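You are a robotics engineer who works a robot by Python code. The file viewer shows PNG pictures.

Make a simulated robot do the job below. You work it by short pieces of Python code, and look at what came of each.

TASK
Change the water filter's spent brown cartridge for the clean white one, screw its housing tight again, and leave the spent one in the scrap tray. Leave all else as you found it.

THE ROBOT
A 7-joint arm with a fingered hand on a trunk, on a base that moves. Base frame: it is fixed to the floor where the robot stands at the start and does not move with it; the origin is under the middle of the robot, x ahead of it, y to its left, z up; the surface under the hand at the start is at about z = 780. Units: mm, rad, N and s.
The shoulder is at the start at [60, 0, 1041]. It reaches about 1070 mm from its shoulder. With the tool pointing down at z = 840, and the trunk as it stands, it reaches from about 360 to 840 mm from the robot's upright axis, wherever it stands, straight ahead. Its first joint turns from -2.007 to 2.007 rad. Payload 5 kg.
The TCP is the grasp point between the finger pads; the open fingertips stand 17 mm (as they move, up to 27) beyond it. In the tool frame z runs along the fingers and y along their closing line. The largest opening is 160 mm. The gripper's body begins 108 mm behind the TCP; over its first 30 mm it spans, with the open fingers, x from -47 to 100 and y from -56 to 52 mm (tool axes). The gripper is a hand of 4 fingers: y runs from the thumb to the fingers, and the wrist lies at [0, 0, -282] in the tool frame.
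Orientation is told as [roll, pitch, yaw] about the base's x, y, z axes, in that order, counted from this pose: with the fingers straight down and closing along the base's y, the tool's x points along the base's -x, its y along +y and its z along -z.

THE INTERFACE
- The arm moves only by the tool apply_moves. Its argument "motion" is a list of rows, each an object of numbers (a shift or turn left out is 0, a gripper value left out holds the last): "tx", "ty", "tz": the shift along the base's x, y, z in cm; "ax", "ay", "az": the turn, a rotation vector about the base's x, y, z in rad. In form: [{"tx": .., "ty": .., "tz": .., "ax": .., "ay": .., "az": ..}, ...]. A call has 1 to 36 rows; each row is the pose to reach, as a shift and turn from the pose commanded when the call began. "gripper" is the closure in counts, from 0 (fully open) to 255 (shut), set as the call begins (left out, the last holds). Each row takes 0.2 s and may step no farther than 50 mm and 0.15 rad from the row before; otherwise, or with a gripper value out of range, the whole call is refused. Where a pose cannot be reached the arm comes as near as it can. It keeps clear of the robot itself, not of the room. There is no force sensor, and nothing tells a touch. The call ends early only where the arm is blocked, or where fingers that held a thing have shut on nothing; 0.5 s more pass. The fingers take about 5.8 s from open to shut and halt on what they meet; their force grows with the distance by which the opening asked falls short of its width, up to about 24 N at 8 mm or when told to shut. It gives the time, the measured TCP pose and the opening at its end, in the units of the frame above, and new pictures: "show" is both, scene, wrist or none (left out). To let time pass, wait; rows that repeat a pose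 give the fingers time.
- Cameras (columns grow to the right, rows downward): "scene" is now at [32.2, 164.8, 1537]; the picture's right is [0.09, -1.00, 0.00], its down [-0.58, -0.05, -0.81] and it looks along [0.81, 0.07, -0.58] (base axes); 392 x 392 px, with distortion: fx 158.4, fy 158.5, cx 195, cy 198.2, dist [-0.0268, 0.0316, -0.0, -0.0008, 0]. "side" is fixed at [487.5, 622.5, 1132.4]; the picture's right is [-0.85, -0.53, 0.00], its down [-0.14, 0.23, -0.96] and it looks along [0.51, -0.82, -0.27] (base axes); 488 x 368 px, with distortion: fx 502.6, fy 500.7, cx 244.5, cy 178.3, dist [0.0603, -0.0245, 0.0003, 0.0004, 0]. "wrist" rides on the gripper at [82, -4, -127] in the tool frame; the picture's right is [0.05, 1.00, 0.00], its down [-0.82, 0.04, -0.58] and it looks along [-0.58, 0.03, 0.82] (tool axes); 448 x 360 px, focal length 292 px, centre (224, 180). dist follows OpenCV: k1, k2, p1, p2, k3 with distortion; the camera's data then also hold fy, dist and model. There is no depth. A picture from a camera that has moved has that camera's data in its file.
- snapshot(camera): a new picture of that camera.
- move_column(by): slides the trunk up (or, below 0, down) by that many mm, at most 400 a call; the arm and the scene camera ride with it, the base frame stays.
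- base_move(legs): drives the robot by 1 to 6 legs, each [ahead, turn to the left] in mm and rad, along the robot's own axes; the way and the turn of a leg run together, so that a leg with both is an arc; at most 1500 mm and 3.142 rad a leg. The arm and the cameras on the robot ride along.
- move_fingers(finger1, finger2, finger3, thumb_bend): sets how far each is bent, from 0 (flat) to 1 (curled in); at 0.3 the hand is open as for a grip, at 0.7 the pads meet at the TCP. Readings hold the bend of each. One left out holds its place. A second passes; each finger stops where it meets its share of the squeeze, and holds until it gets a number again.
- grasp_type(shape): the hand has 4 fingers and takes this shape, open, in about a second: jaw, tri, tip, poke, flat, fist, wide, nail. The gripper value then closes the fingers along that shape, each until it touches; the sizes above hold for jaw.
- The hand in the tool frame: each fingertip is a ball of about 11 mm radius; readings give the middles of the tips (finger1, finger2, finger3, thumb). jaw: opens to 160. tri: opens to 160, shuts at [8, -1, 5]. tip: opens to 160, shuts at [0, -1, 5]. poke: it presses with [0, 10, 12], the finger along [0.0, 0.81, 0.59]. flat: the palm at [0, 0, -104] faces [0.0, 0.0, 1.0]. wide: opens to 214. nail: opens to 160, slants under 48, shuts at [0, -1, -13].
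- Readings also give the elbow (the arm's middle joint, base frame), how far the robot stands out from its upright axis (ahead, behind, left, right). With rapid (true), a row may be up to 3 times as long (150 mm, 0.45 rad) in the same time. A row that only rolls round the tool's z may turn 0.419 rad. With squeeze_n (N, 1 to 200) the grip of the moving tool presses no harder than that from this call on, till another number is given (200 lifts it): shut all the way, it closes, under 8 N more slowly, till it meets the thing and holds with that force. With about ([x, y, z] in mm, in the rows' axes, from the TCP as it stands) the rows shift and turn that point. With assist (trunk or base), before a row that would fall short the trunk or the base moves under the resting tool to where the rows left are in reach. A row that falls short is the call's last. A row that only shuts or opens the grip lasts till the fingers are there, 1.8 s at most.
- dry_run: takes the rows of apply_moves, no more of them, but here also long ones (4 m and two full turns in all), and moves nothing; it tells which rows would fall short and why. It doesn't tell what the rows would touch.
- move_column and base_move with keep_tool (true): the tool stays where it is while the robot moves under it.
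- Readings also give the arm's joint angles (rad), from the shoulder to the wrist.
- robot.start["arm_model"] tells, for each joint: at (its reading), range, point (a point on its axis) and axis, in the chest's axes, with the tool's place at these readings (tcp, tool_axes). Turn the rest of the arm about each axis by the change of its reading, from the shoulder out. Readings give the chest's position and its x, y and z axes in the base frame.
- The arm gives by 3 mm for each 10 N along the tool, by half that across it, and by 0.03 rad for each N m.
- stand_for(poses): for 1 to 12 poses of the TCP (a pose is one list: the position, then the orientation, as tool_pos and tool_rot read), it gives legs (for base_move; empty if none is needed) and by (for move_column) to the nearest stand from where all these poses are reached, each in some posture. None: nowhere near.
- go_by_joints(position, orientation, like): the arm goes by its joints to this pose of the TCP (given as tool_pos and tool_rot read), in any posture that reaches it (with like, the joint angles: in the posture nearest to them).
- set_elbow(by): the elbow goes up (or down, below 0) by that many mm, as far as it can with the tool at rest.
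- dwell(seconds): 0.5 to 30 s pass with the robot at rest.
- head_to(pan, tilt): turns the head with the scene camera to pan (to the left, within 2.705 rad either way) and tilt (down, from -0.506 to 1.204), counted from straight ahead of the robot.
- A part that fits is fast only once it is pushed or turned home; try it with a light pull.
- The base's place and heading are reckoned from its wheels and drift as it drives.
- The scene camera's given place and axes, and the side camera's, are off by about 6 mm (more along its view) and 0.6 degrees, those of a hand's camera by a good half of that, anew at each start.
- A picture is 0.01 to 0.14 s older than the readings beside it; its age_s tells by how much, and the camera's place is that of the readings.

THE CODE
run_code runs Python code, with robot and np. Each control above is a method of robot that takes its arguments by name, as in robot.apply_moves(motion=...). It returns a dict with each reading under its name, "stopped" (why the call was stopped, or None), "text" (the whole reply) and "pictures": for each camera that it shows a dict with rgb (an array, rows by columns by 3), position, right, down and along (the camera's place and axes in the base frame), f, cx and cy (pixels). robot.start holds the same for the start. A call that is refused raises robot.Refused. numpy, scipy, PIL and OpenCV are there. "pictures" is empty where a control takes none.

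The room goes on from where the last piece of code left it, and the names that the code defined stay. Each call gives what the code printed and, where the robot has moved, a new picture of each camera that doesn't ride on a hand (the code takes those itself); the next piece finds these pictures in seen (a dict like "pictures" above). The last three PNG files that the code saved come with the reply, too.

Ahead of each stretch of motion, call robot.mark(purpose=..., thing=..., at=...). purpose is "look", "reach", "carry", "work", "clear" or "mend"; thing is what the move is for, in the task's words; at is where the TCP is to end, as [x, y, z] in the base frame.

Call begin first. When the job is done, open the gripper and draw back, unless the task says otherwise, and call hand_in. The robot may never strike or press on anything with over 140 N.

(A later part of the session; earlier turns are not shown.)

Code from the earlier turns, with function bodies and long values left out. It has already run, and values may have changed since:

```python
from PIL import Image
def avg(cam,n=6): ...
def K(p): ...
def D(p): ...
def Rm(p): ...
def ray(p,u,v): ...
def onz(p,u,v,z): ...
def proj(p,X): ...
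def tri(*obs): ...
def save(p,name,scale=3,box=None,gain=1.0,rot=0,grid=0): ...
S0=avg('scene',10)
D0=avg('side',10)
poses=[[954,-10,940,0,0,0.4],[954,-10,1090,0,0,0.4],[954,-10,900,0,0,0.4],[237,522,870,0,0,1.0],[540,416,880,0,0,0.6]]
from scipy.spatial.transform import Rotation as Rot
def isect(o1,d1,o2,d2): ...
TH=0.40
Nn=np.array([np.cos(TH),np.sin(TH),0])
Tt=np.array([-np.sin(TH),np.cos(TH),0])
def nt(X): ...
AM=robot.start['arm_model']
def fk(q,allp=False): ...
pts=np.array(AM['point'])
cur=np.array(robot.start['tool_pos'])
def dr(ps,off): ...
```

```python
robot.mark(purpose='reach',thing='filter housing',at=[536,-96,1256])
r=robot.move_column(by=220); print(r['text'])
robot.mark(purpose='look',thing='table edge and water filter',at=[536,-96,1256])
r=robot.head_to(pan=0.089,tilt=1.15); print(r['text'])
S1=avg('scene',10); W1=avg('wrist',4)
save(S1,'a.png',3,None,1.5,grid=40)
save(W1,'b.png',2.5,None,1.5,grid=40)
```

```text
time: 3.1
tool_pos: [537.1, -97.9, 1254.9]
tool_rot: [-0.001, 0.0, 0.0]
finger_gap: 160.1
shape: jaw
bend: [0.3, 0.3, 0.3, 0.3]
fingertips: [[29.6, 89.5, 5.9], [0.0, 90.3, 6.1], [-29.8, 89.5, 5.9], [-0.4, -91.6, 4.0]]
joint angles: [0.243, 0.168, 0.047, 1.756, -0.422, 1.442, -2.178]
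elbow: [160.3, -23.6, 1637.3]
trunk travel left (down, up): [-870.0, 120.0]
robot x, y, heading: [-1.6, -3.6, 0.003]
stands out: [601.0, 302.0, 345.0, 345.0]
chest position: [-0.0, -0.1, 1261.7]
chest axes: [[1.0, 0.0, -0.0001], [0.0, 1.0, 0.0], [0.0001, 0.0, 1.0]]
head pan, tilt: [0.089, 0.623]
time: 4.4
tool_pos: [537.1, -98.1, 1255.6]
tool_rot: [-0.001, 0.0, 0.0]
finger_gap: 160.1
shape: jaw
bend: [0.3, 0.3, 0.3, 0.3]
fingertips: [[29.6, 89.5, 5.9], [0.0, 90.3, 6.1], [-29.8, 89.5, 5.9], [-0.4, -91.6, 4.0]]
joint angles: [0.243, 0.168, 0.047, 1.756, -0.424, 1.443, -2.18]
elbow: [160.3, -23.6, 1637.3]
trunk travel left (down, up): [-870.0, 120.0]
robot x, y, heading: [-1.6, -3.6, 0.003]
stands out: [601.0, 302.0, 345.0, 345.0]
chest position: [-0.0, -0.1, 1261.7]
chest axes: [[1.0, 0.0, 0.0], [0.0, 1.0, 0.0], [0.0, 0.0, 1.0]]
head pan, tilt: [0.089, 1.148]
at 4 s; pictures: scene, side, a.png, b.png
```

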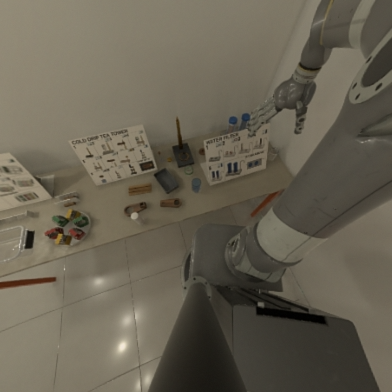

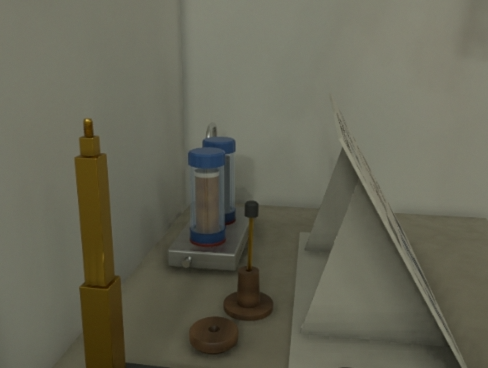

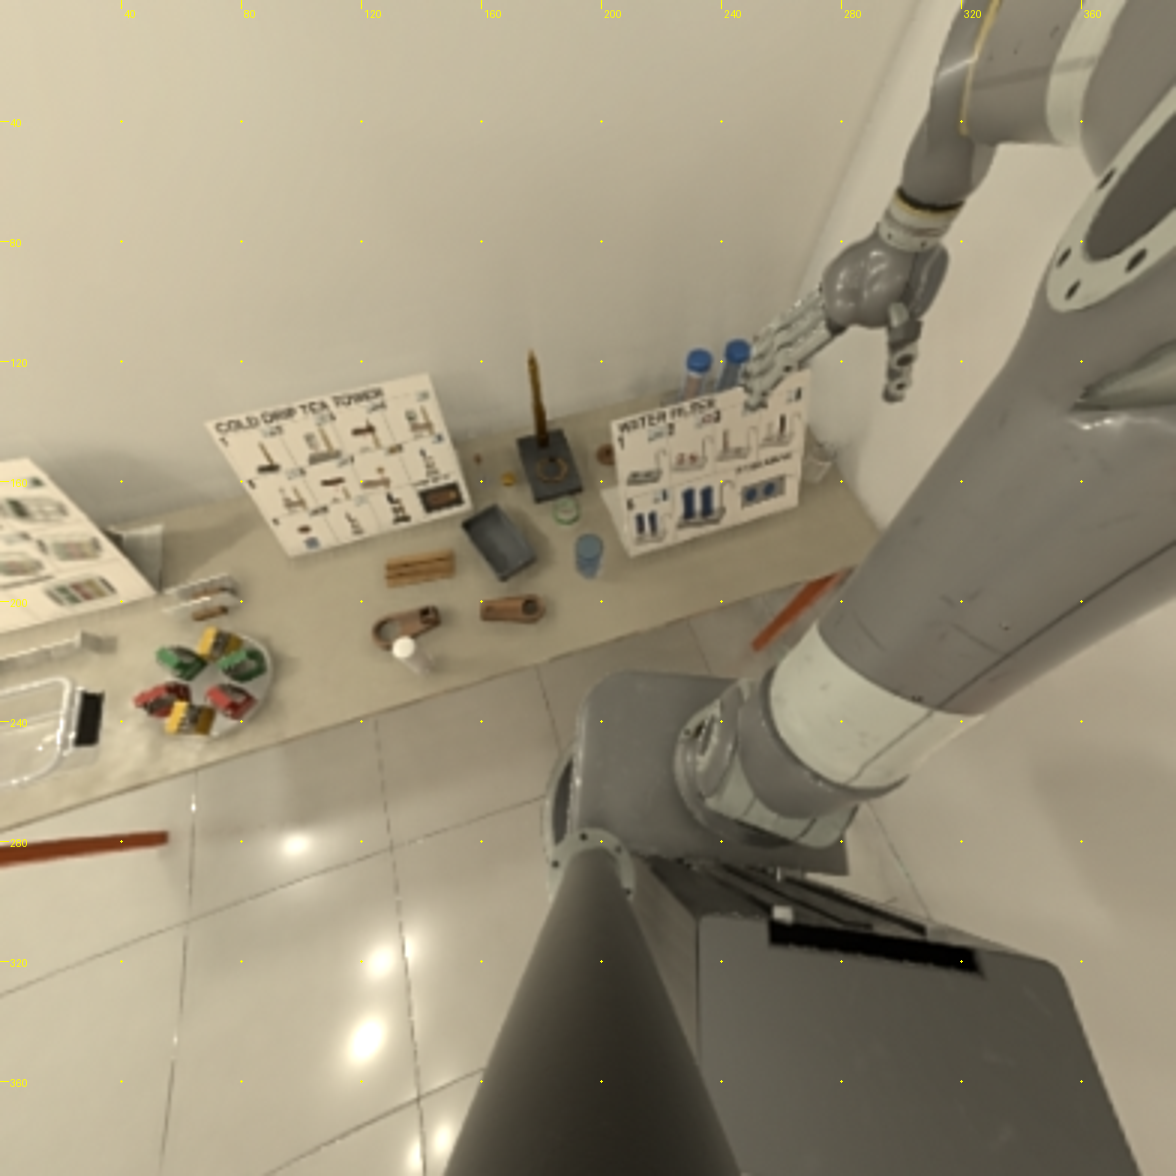

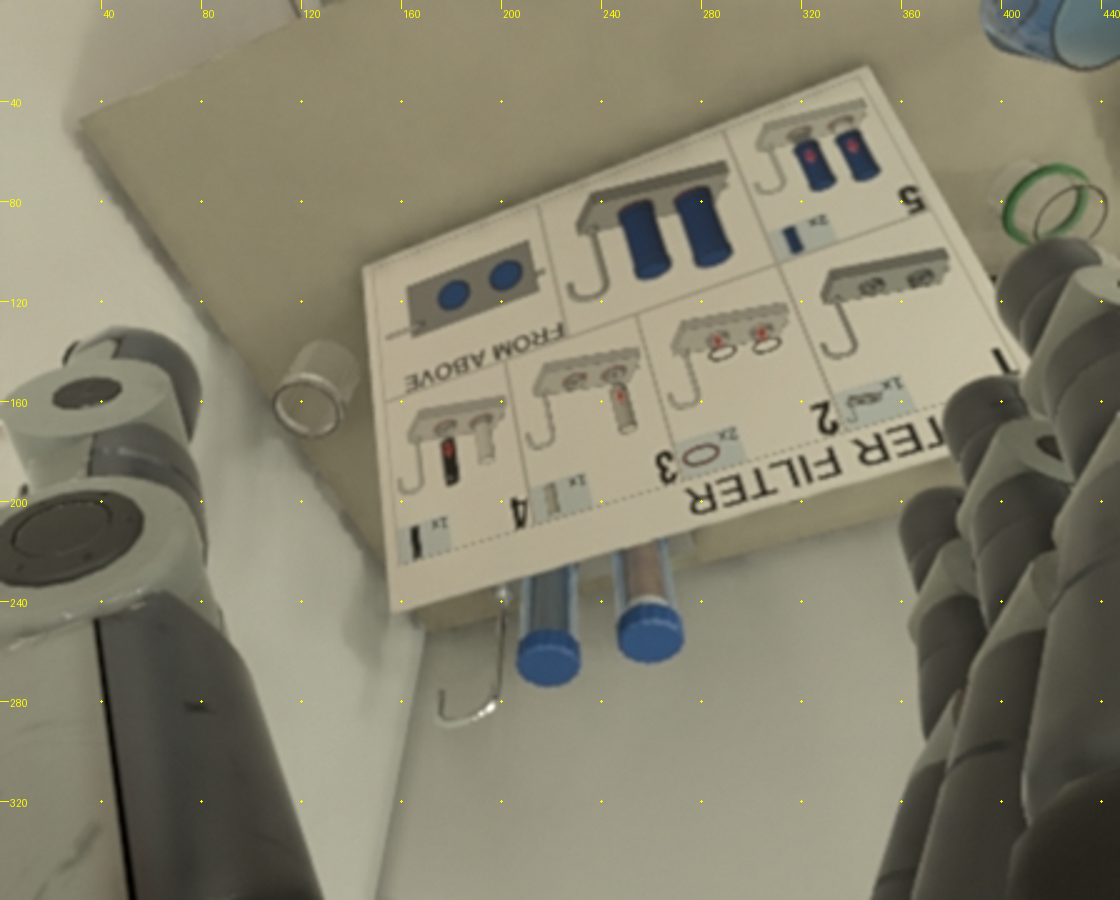

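```python
print(tri((W1,259.5,254.5),(D0,206,150.5)), tri((S1,232.5,118.7),(D0,206,150.5)))
print('white',tri((S1,134.3,216),(S0,101,305.8)))
robot.mark(purpose='reach',thing='filter housing',at=[697,-98,1256])
r=robot.base_move(legs=[[160,0]]); print(r['text'])
S2=avg('scene',10); W2=avg('wrist',4)
save(S2,'a.png',6,(100,100,300,280),1.5,grid=20)
save(W2,'b.png',2.5,None,1.5,grid=40)
```

```text
(array([945.985,   0.175, 961.744]), [1.3, 1.3]) (array([953.974, -10.034, 959.406]), [0.6, 0.6])
white (array([219.586, 489.866, 948.703]), [0.1, 0.1])
time: 5.9
tool_pos: [694.7, -94.0, 1255.8]
tool_rot: [0.0, -0.002, 0.003]
finger_gap: 160.1
shape: jaw
bend: [0.3, 0.3, 0.3, 0.3]
fingertips: [[29.6, 89.5, 5.9], [0.0, 90.3, 6.1], [-29.8, 89.5, 5.9], [-0.4, -91.6, 4.0]]
joint angles: [0.243, 0.168, 0.047, 1.754, -0.424, 1.445, -2.18]
elbow: [317.1, -22.9, 1637.1]
trunk travel left (down, up): [-870.0, 120.0]
robot x, y, heading: [161.5, 1.2, 0.007]
stands out: [600.0, 302.0, 345.0, 345.0]
chest position: [158.1, 1.2, 1261.5]
chest axes: [[1.0, 0.0034, 0.0013], [-0.0034, 1.0, 0.0], [-0.0013, 0.0, 1.0]]
head pan, tilt: [0.089, 1.148]
at 6 s; pictures: scene, side, a.png, b.png
```

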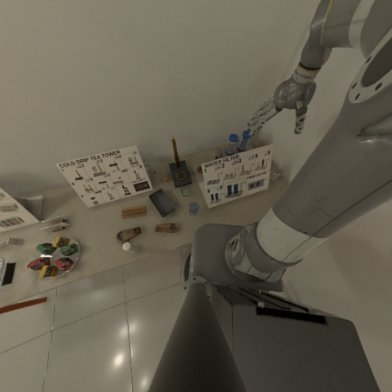

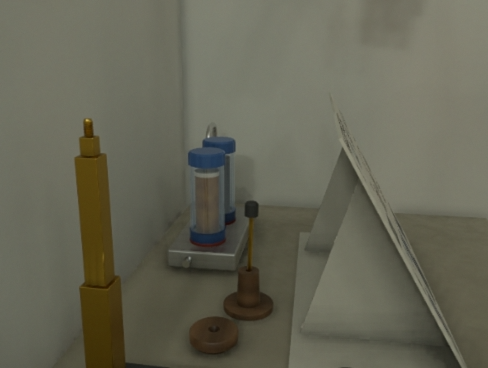

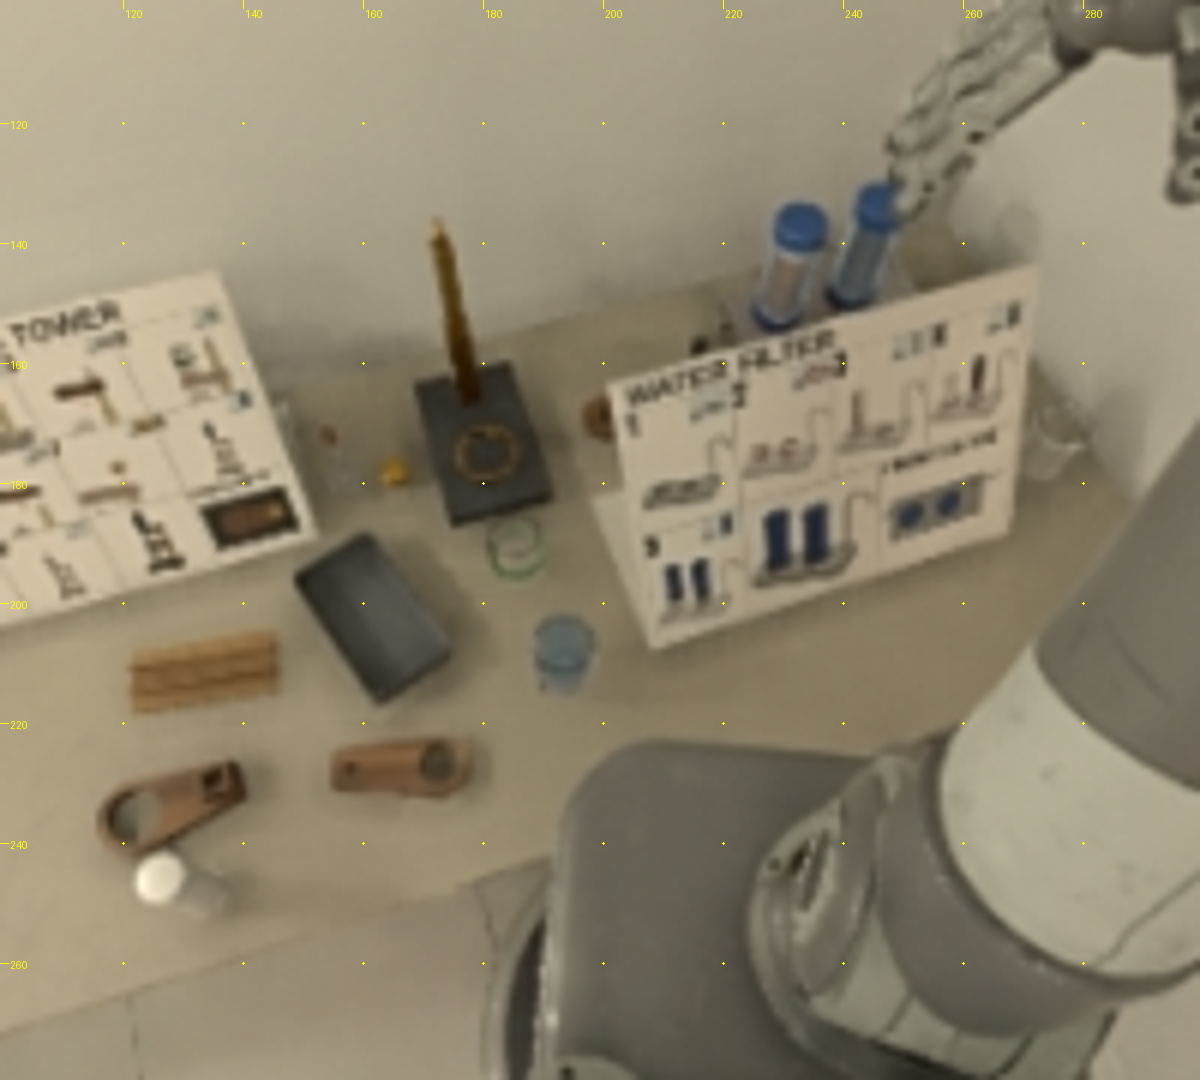

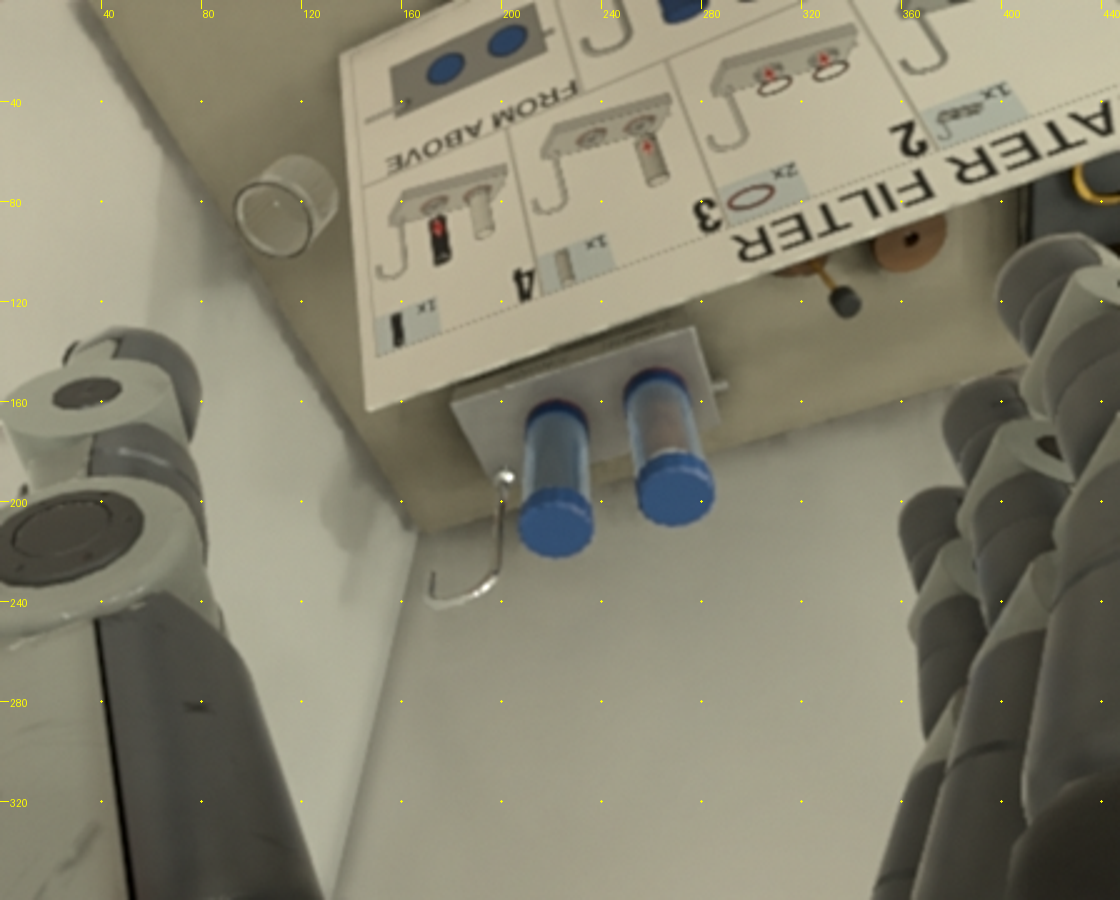

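```python
print(S1['position'],S2['position'])
for z in (800,900,950,1000,1050,1100,1150):
    print(z,'L',onz(S1,191,260,z),'R',onz(S1,282,288,z),'ring',onz(S1,224.5,253,z),'front',onz(S1,215,223.5,z),'n now',[round(nt(onz(S2,u,v,z))[0]) for u,v in [(193,236),(196,229),(200,225),(207,222.7)]])
print('edge',[nt(onz(S2,u,v,780)) for u,v in [(101,271),(140,258.5),(185,244)]])
s=robot.snapshot(camera='scene'); print({k:v for k,v in s.items() if k!='pictures'})
save(S2,'a.png',8,(165,205,300,310),1.6,grid=20)
```

```text
[   2.   162.1 1715.4] [ 159.5  162.5 1715.5]
800 L [ 45.005 187.47  800.   ] R [ -46.504 -285.578  800.   ] ring [ 96.855   7.423 800.   ] front [258.567  65.916 800.   ] n now [380, 414, 429, 430]
900 L [ 40.307 184.698 900.   ] R [ -41.205 -236.673  900.   ] ring [ 86.493  24.32  900.   ] front [230.539  76.423 900.   ] n now [362, 391, 405, 406]
950 L [ 37.958 183.312 950.   ] R [ -38.556 -212.22   950.   ] ring [ 81.312  32.769 950.   ] front [216.525  81.677 950.   ] n now [352, 380, 393, 394]
1000 L [  35.609  181.927 1000.   ] R [ -35.907 -187.768 1000.   ] ring [  76.131   41.217 1000.   ] front [ 202.511   86.931 1000.   ] n now [343, 369, 381, 382]
1050 L [  33.26   180.541 1050.   ] R [ -33.257 -163.315 1050.   ] ring [  70.95    49.666 1050.   ] front [ 188.497   92.184 1050.   ] n now [334, 358, 369, 370]
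1100 L [  30.911  179.155 1100.   ] R [ -30.608 -138.863 1100.   ] ring [  65.769   58.115 1100.   ] front [ 174.483   97.438 1100.   ] n now [325, 347, 357, 358]
1150 L [  28.562  177.77  1150.   ] R [ -27.959 -114.41  1150.   ] ring [  60.587   66.563 1150.   ] front [ 160.469  102.692 1150.   ] n now [315, 336, 345, 346]
edge [array([355.703, 571.893]), array([354.701, 361.563]), array([354.447, 101.674])]
{'stopped': None, 'text': 'taken', 'taken': ''}
at 6 s; pictures: a.png
```

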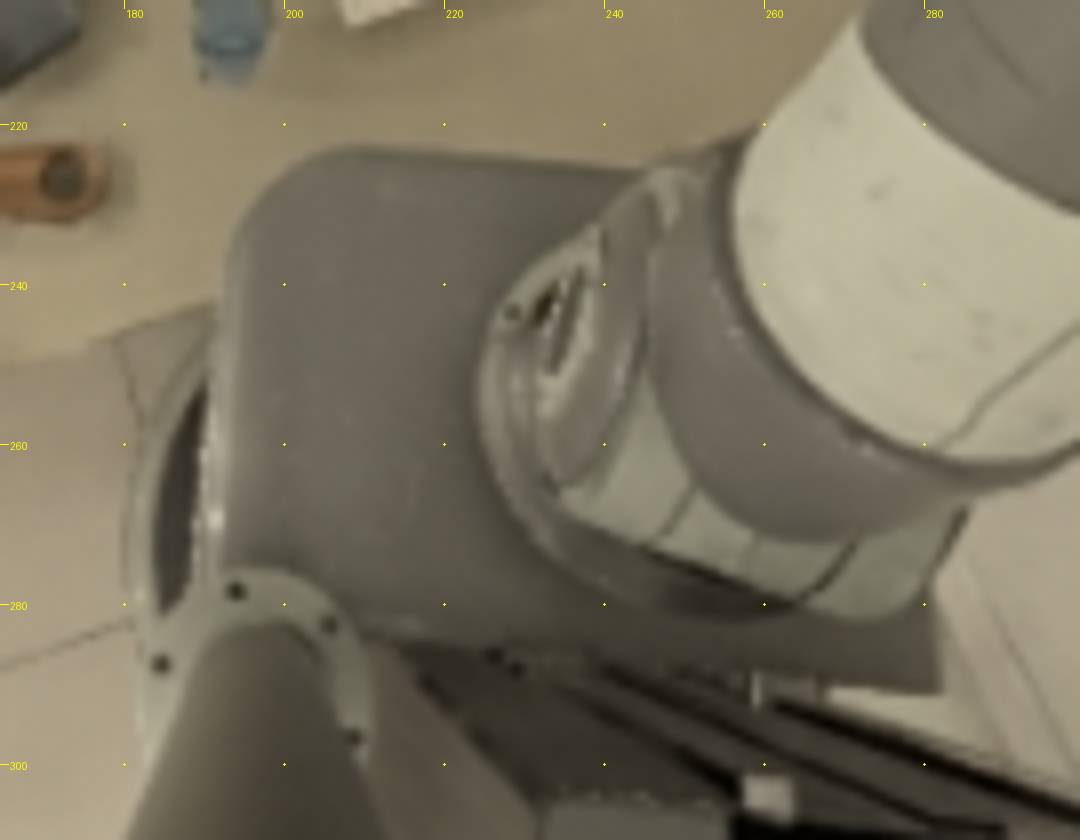

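```python
for uv in [(162,232),(133,360)]:
    a,b=isect(*ray(W2,*uv),*ray(D0,182,100)); print('wall',a,nt(a))
print('backedge',nt(onz(W2,170,213,780)),nt(onz(W2,380,153,780)))
print('cap',tri((W1,259.5,254.5),(W2,270,198)),onz(W2,270,198,960))
last=None; cmd=None
def sync(r):
    global cmd,last
    last=r; cmd=np.array(list(r['tool_pos'])+[r['tool_rot'][2]],float)
def brief(r):
    print('t',r['time'],'stop',r['stopped'],'pos',r['tool_pos'],'rot',r['tool_rot'],'gap',r['finger_gap'],'| cmd',cmd)
    print('  q',r['joint angles'],'chest',r['chest position'],r['chest axes'][2]); print('  tips',r['fingertips'],r['bend'])
def path(wps,v=35.,w=0.14,rnd=0.,ease=True,nmin=1):
    # rows through the waypoints (x,y,z,yaw), corners rounded, eased at both ends
    P=np.array([cmd]+[np.array(p,float) for p in wps])
    seg=np.array([max(np.linalg.norm(d[:3])/v,abs(d[3])/w,1e-6) for d in np.diff(P,axis=0)])
    s=np.r_[0,np.cumsum(seg)];L=s[-1]
    def f(x):
        g=lambda y:np.array([np.interp(y,s,P[:,k]) for k in range(4)])
        h=min(rnd,x,L-x)
        return np.mean([g(y) for y in np.linspace(x-h,x+h,9)],0)
    if ease and L>2:
        n=int(np.ceil(L+1.8)); st=np.ones(n); st[0]=st[-1]=.35; st[1]=st[-2]=.75
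    else: st=np.ones(max(nmin,int(np.ceil(L))))
    return [f(x) for x in np.minimum(np.cumsum(st)/st.sum()*L,L)]
def run(rows,quiet=False,**kw):
    global cmd,last
    m=[dict(tx=float(p[0]-cmd[0])/10,ty=float(p[1]-cmd[1])/10,tz=float(p[2]-cmd[2])/10,az=float(p[3]-cmd[3])) for p in rows]
    r=robot.apply_moves(motion=m,**kw); last=r
    cmd=np.array(rows[-1],float)
    if r['stopped']: print('STOPPED',r['text'])
    if not quiet: brief(r)
    return r
def go(wps,v=35.,w=0.14,rnd=0.,hold=0,ease=True,**kw):
    rows=path(wps,v,w,rnd,ease); return run(rows+[rows[-1]]*hold,**kw)
robot.mark(purpose='reach',thing='filter housing',at=[947,-2,1050])
r=robot.move_column(by=45); sync(r); brief(r)
r=go([(900,-20,1150,-0.9),(945,-2,1050,-1.3)],rnd=2,gripper=110)
W3=avg('wrist',4); D3=avg('side',4)
save(W3,'a.png',2.5,None,1.5,grid=40); save(D3,'b.png',3,(80,0,380,300),1.5,grid=20)
```

```text
wall [1180.568 -233.331  834.503] [ 996.512 -674.647]
wall [1177.467 -229.501 1148.271] [ 995.147 -669.912]
backedge [ 984.48  -654.608] [ 981.365 -101.384]
cap (array([959.347,   4.601, 949.076]), [1.9, 1.9]) [951.053   3.853 960.   ]
t 7.1 stop None pos [698.3, -94.2, 1299.5] rot [0.0, 0.0, 0.003] gap 160.1 | cmd [ 698.3    -94.2   1299.5      0.003]
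  q [0.237, 0.168, 0.042, 1.756, -0.422, 1.442, -2.18] chest [160.7, 1.2, 1306.1] [0.0001, 0.0, 1.0]
  tips [[29.6, 89.5, 5.9], [0.0, 90.3, 6.1], [-29.8, 89.5, 5.9], [-0.4, -91.6, 4.0]] [0.3, 0.3, 0.3, 0.3]
t 10.1 stop None pos [942.5, -2.5, 1050.7] rot [0.0, 0.001, -1.303] gap 91.3 | cmd [ 945.    -2.  1050.    -1.3]
  q [-0.056, 1.037, -0.133, 0.993, -0.241, 1.319, -0.703] chest [160.7, 1.3, 1306.2] [0.0001, 0.0001, 1.0]
  tips [[29.4, 56.8, 5.9], [-0.3, 55.7, 6.4], [-30.0, 56.1, 5.5], [-0.4, -57.1, 4.4]] [0.47, 0.47, 0.47, 0.48]
at 10 s; pictures: scene, side, a.png, b.png
```

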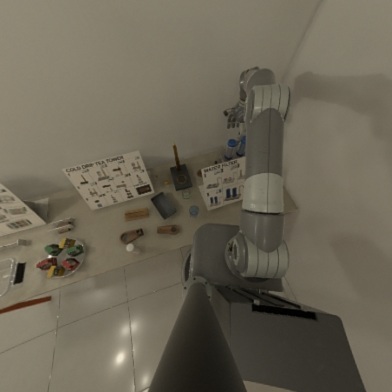

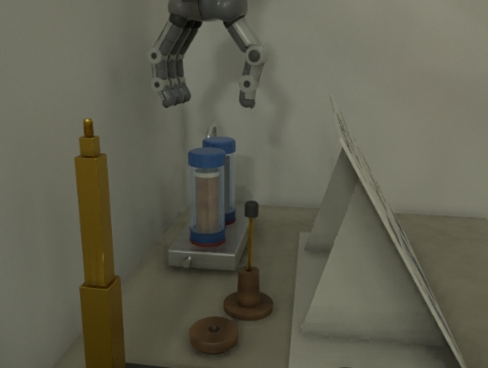

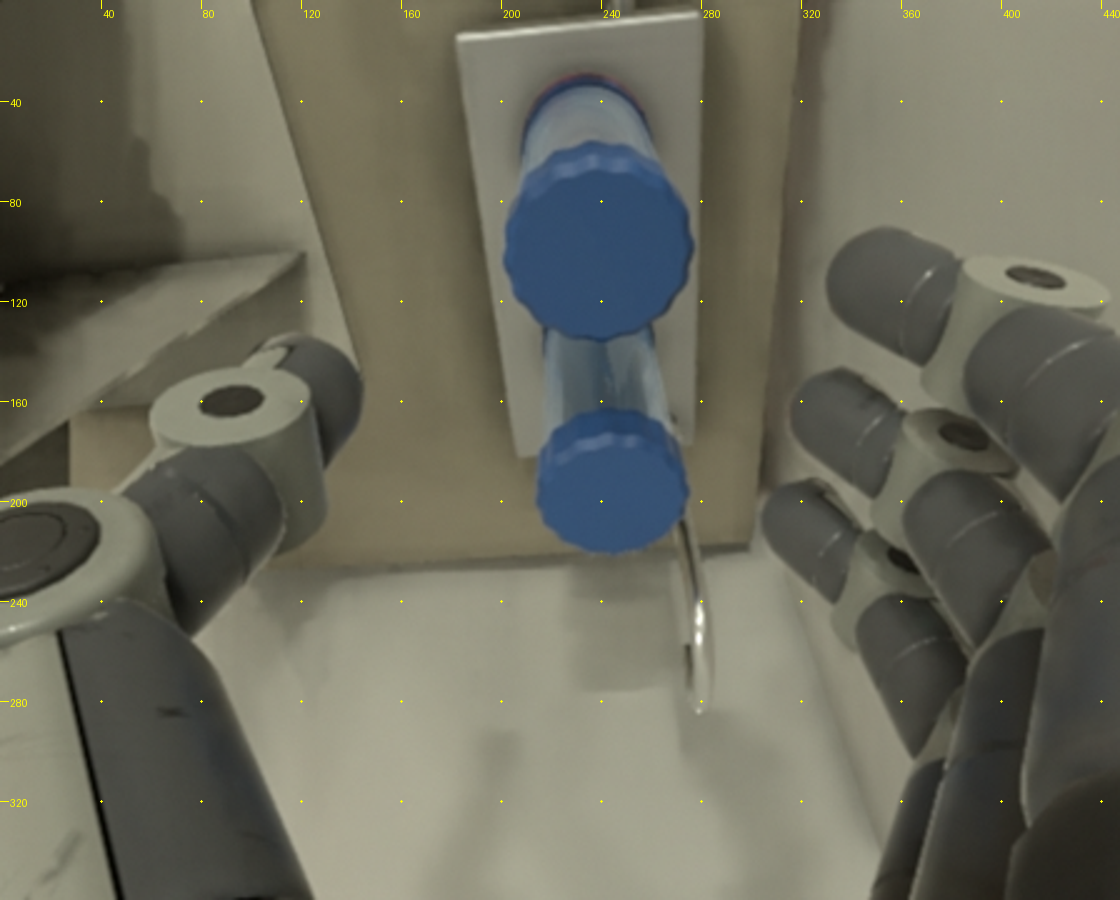

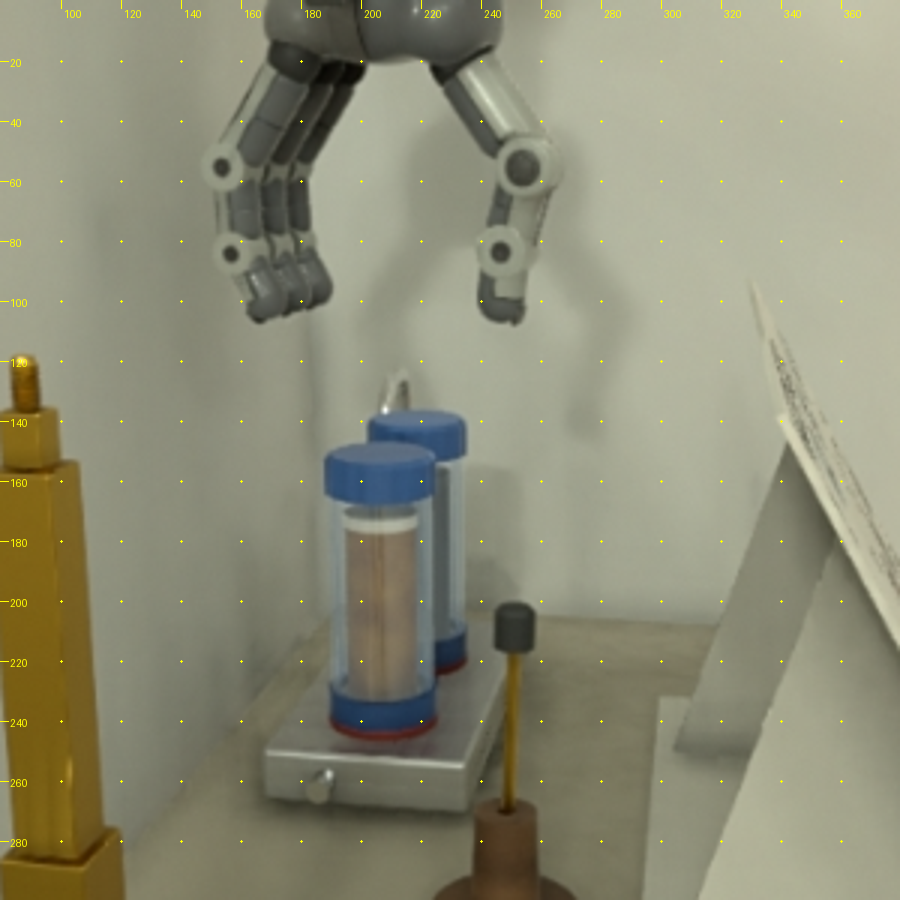

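```python
from PIL import ImageDraw
R0=np.diag([-1.,1,-1])
def toolR(r): return Rot.from_euler('xyz',r['tool_rot']).as_matrix()@R0
def tipsW(r): return np.array(r['tool_pos'])+np.array(r['fingertips'])@toolR(r).T
def circ(c,rad,n=60):
    a=np.linspace(0,2*np.pi,n); return np.array(c,float)+rad*np.c_[np.cos(a),np.sin(a),0*a]
def ball(p,c,rad=11):
    d=c-p['position'];d=d/np.linalg.norm(d);e=np.cross(d,[0.3,0.2,1]);e/=np.linalg.norm(e);f=np.cross(d,e)
    a=np.linspace(0,2*np.pi,40)[:,None]; return c+rad*(np.cos(a)*e+np.sin(a)*f)
def over(p,name,curves,scale=3,box=None,gain=1.5,grid=20):
    save(p,name,scale,box,gain,grid=grid); im=Image.open(name); d=ImageDraw.Draw(im)
    b=box or (0,0)
    for i,c in enumerate(curves):
        uv=(proj(p,c)-np.array(b[:2])+.5)*scale
        d.line([tuple(x) for x in uv],fill=['red','lime','cyan','magenta'][i%4])
    im.save(name)
r3=last
print(W3['position'],(W3['position']-r3['tool_pos'])@toolR(r3))
c=onz(W3,239,101,959);print(c)
over(W3,'a.png',[ball(W3,t) for t in tipsW(r3)]+[circ(c,30),circ(c-[0,0,20],30),circ([c[0],c[1],810],30)],4,(90,0,390,260))
over(D3,'b.png',[ball(D3,t) for t in tipsW(r3)]+[circ(c,30),circ(c-[0,0,20],30),circ([c[0],c[1],810],30)],6,(140,60,280,260),grid=10)
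```

```text
[ 917.5   74.7 1179.1] [  81.192   -3.681 -128.319]
[954.044   2.116 959.   ]
at 10 s; pictures: a.png, b.png
```

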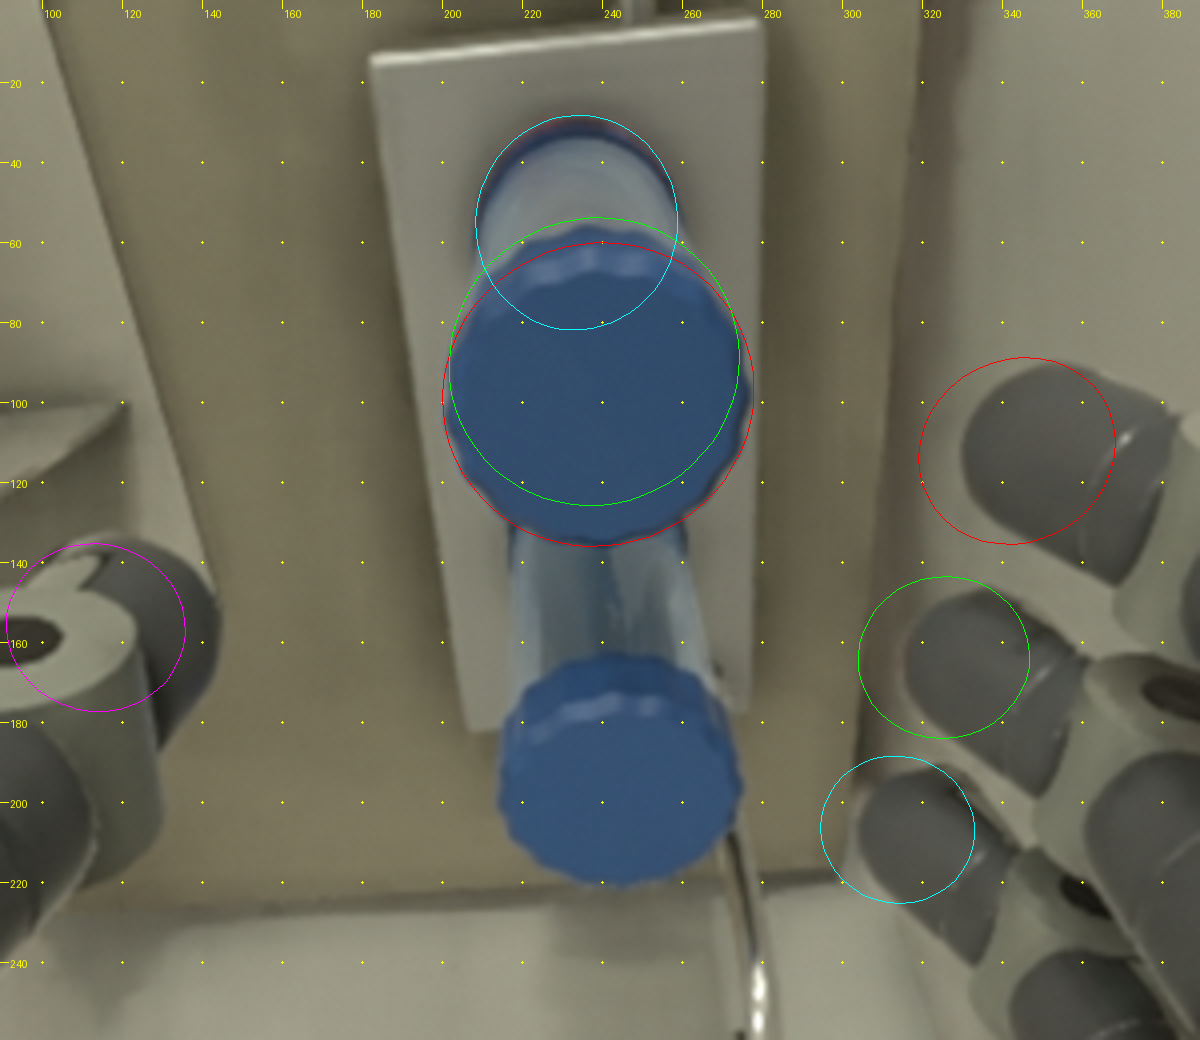

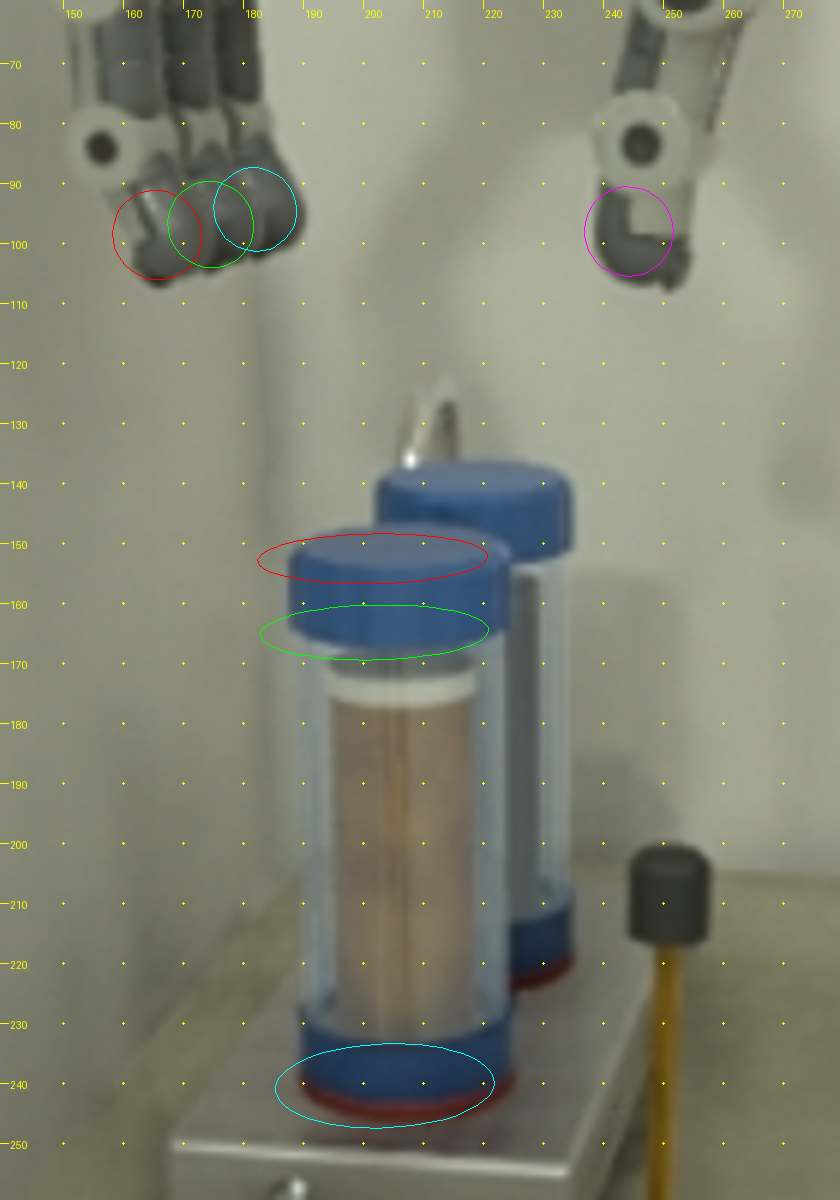

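```python
sync(r3)
H=np.array([949.3,0.8])
robot.mark(purpose='reach',thing='filter housing',at=[949,1,953])
r=go([(H[0],H[1],995,-1.9),(H[0],H[1],953,-1.9)],v=22,w=0.2*0.7,rnd=1,gripper=125)
r4=r;W4=avg('wrist',4); D4=avg('side',4)
c=np.r_[H,959]
def wfix(p,r,d=(0,-4.8,0)):
    q=dict(p); q['position']=p['position']+toolR(r)@np.array(d); return q
w=wfix(W4,r)
over(w,'a.png',[ball(w,t) for t in tipsW(r)]+[circ(c,29),circ(c-[0,0,20],29),circ([c[0],c[1],810],30)],3.5,(70,0,400,280))
over(D4,'b.png',[],5,(130,60,290,270),grid=10)
```

```text
t 12.1 stop None pos [950.1, 1.7, 954.8] rot [-0.003, 0.002, -1.899] gap 80.7 | cmd [949.3   0.8 953.   -1.9]
  q [-0.099, 1.211, -0.229, 0.925, -0.08, 1.211, -0.117] chest [160.7, 1.3, 1306.2] [0.0, 0.0001, 1.0]
  tips [[30.6, 51.0, 5.9], [0.4, 50.6, 6.4], [-29.8, 51.3, 5.4], [0.0, -53.9, 3.9]] [0.5, 0.5, 0.5, 0.5]
at 12 s; pictures: scene, side, a.png, b.png
```

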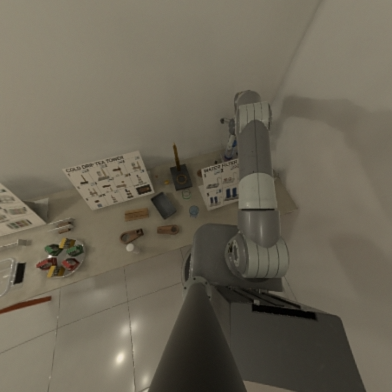

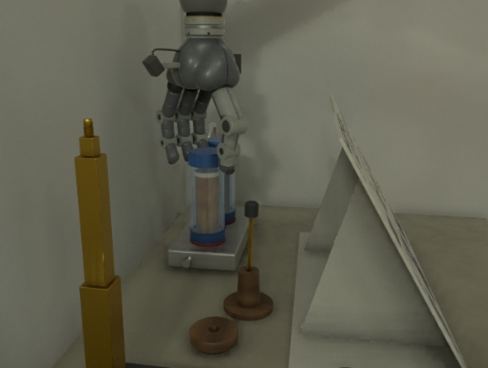

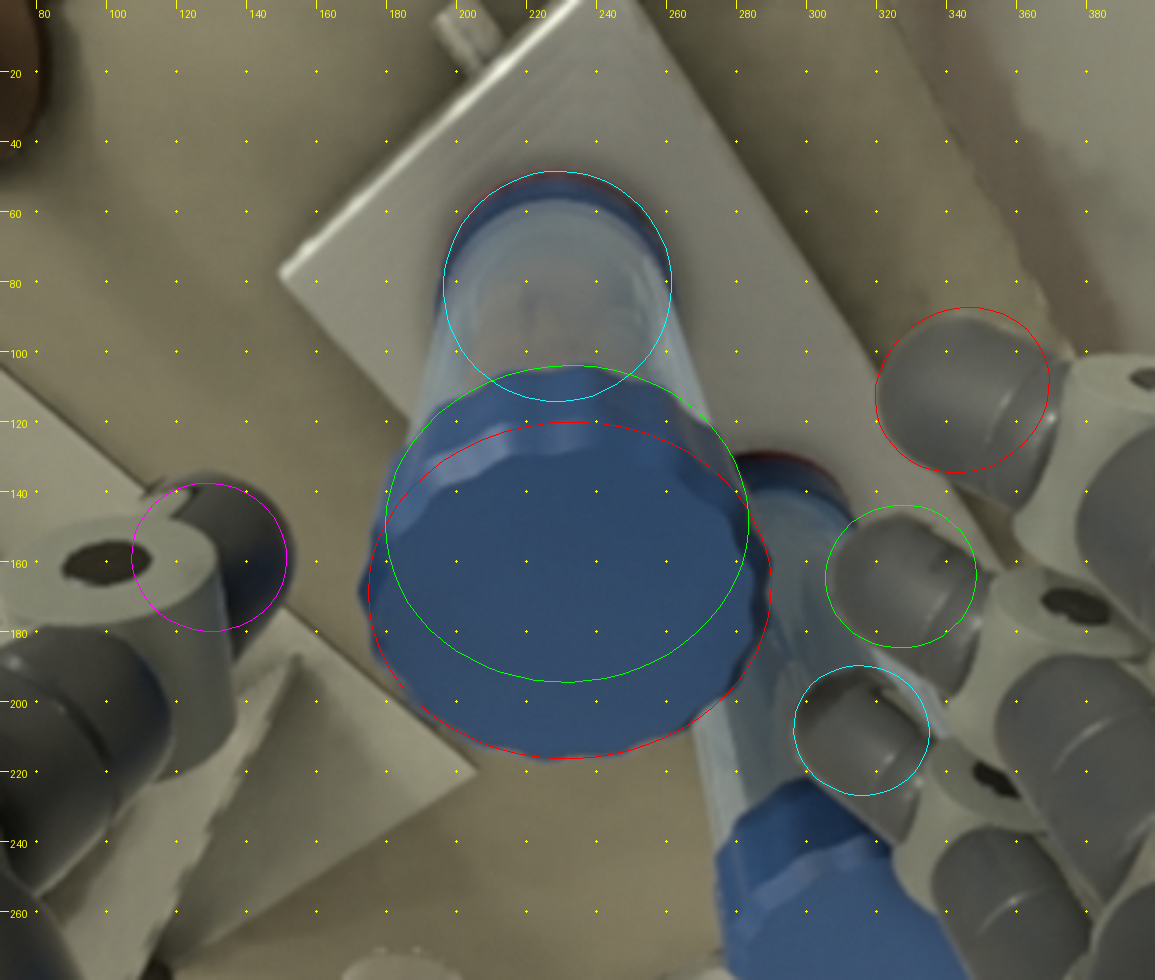

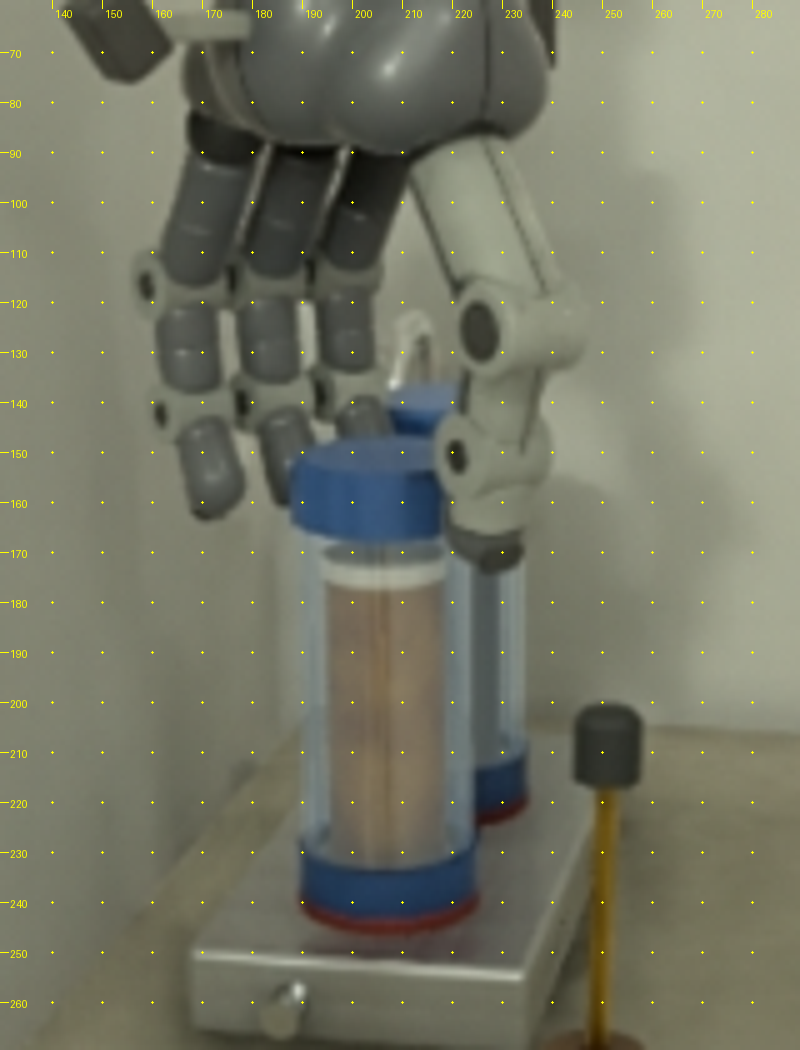

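```python
robot.mark(purpose='reach',thing='filter housing',at=[949,1,953])
r=run([cmd.copy()],gripper=255)
def look(r,c=None,rad=29,n=3):
    global Wn,Dn
    Wn=wfix(avg('wrist',n),r); Dn=avg('side',n)
    cs=[ball(Wn,t) for t in tipsW(r)]
    if c is not None: cs+=[circ(c,rad),circ([c[0],c[1],810],30)]
    over(Wn,'a.png',cs,3,(70,0,400,280))
    over(Dn,'b.png',[],4.5,(130,70,290,280),grid=10)
look(r,np.r_[H,959]); print(tipsW(r)); print(np.linalg.norm(tipsW(r)[:,:2]-H,axis=1))
```

```text
t 15.7 stop None pos [949.7, -0.3, 953.4] rot [-0.001, 0.002, -1.897] gap 43.2 | cmd [949.3   0.8 953.   -1.9]
  q [-0.098, 1.21, -0.227, 0.93, -0.079, 1.203, -0.117] chest [160.9, 1.3, 1306.1] [0.0003, 0.0, 1.0]
  tips [[29.9, 20.1, 5.4], [0.6, 37.3, 6.4], [-30.0, 18.8, 5.6], [0.0, -37.9, 3.9]] [0.65, 0.57, 0.66, 0.56]
[[978.32   21.594 948.04 ]
 [985.223 -11.67  946.964]
 [957.893 -34.73  947.721]
 [913.797  11.854 949.538]]
[35.701 38.026 36.554 37.184]
at 16 s; pictures: scene, side, a.png, b.png
```

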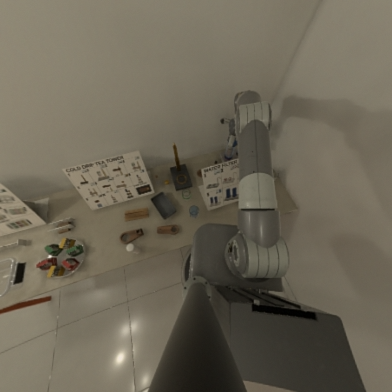

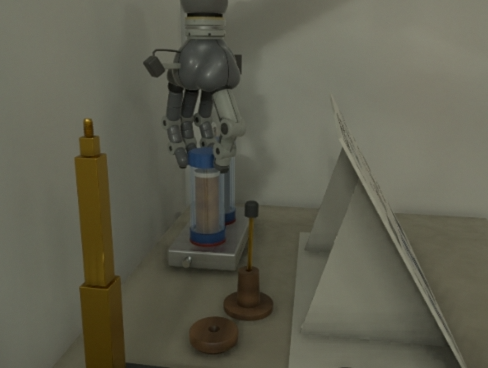

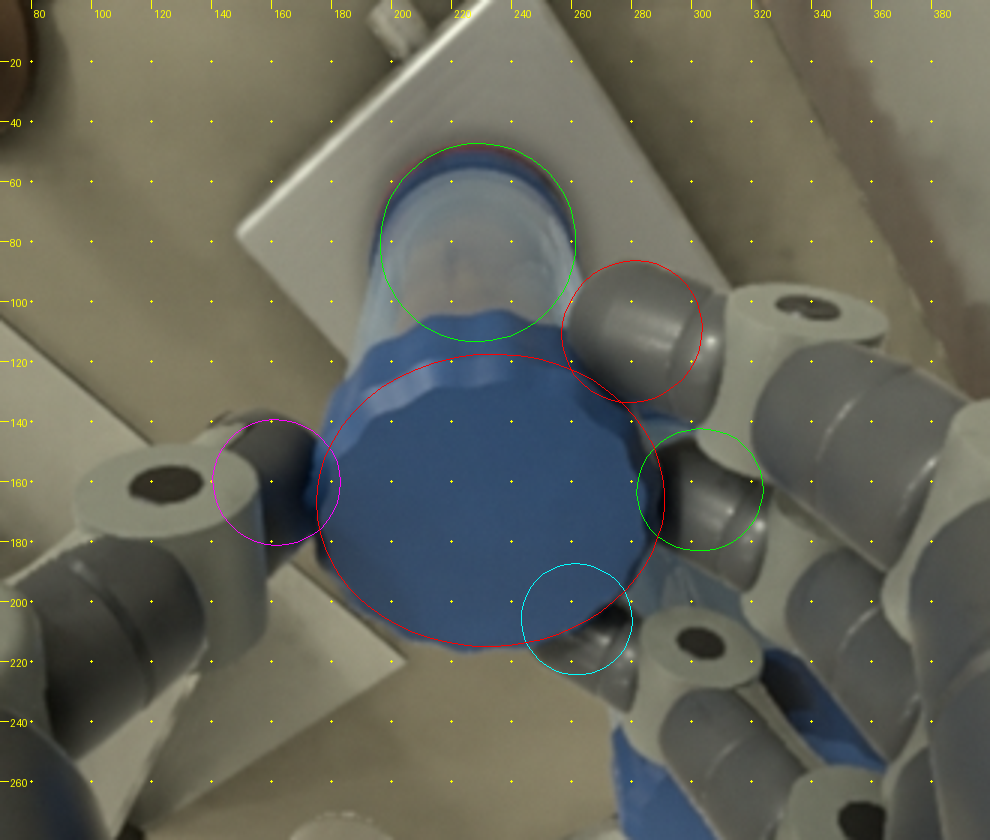

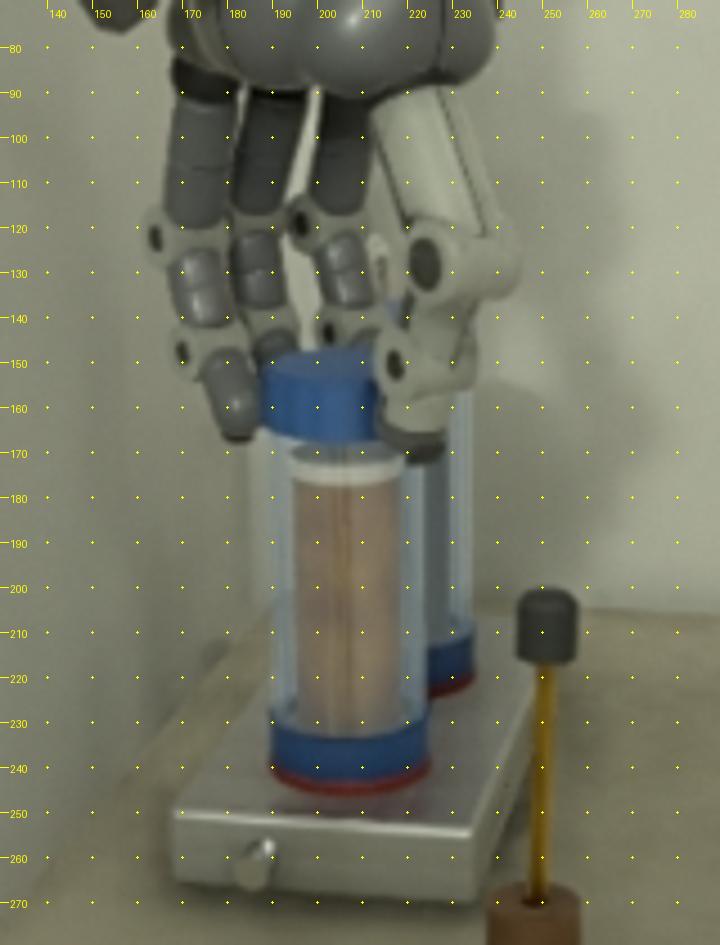

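```python
Wg=Wn;Dg=Dn
robot.mark(purpose='work',thing='filter housing',at=[949,1,953])
r=go([(H[0],H[1],953.3,-1.4)],w=0.08)
look(r,np.r_[H,959]); print(np.linalg.norm(tipsW(r)[:,:2]-H,axis=1))
```

```text
t 17.8 stop None pos [951.5, 1.0, 953.2] rot [0.004, 0.003, -1.403] gap 42.9 | cmd [949.3   0.8 953.3  -1.4]
  q [-0.052, 1.203, -0.126, 0.929, -0.183, 1.19, -0.562] chest [160.8, 1.5, 1306.2] [0.0001, 0.0003, 1.0]
  tips [[29.9, 20.1, 5.4], [0.2, 36.2, 5.7], [-30.0, 18.8, 5.6], [0.0, -37.9, 3.9]] [0.65, 0.57, 0.66, 0.56]
[37.191 38.425 36.76  35.682]
at 18 s; pictures: scene, side, a.png, b.png
```

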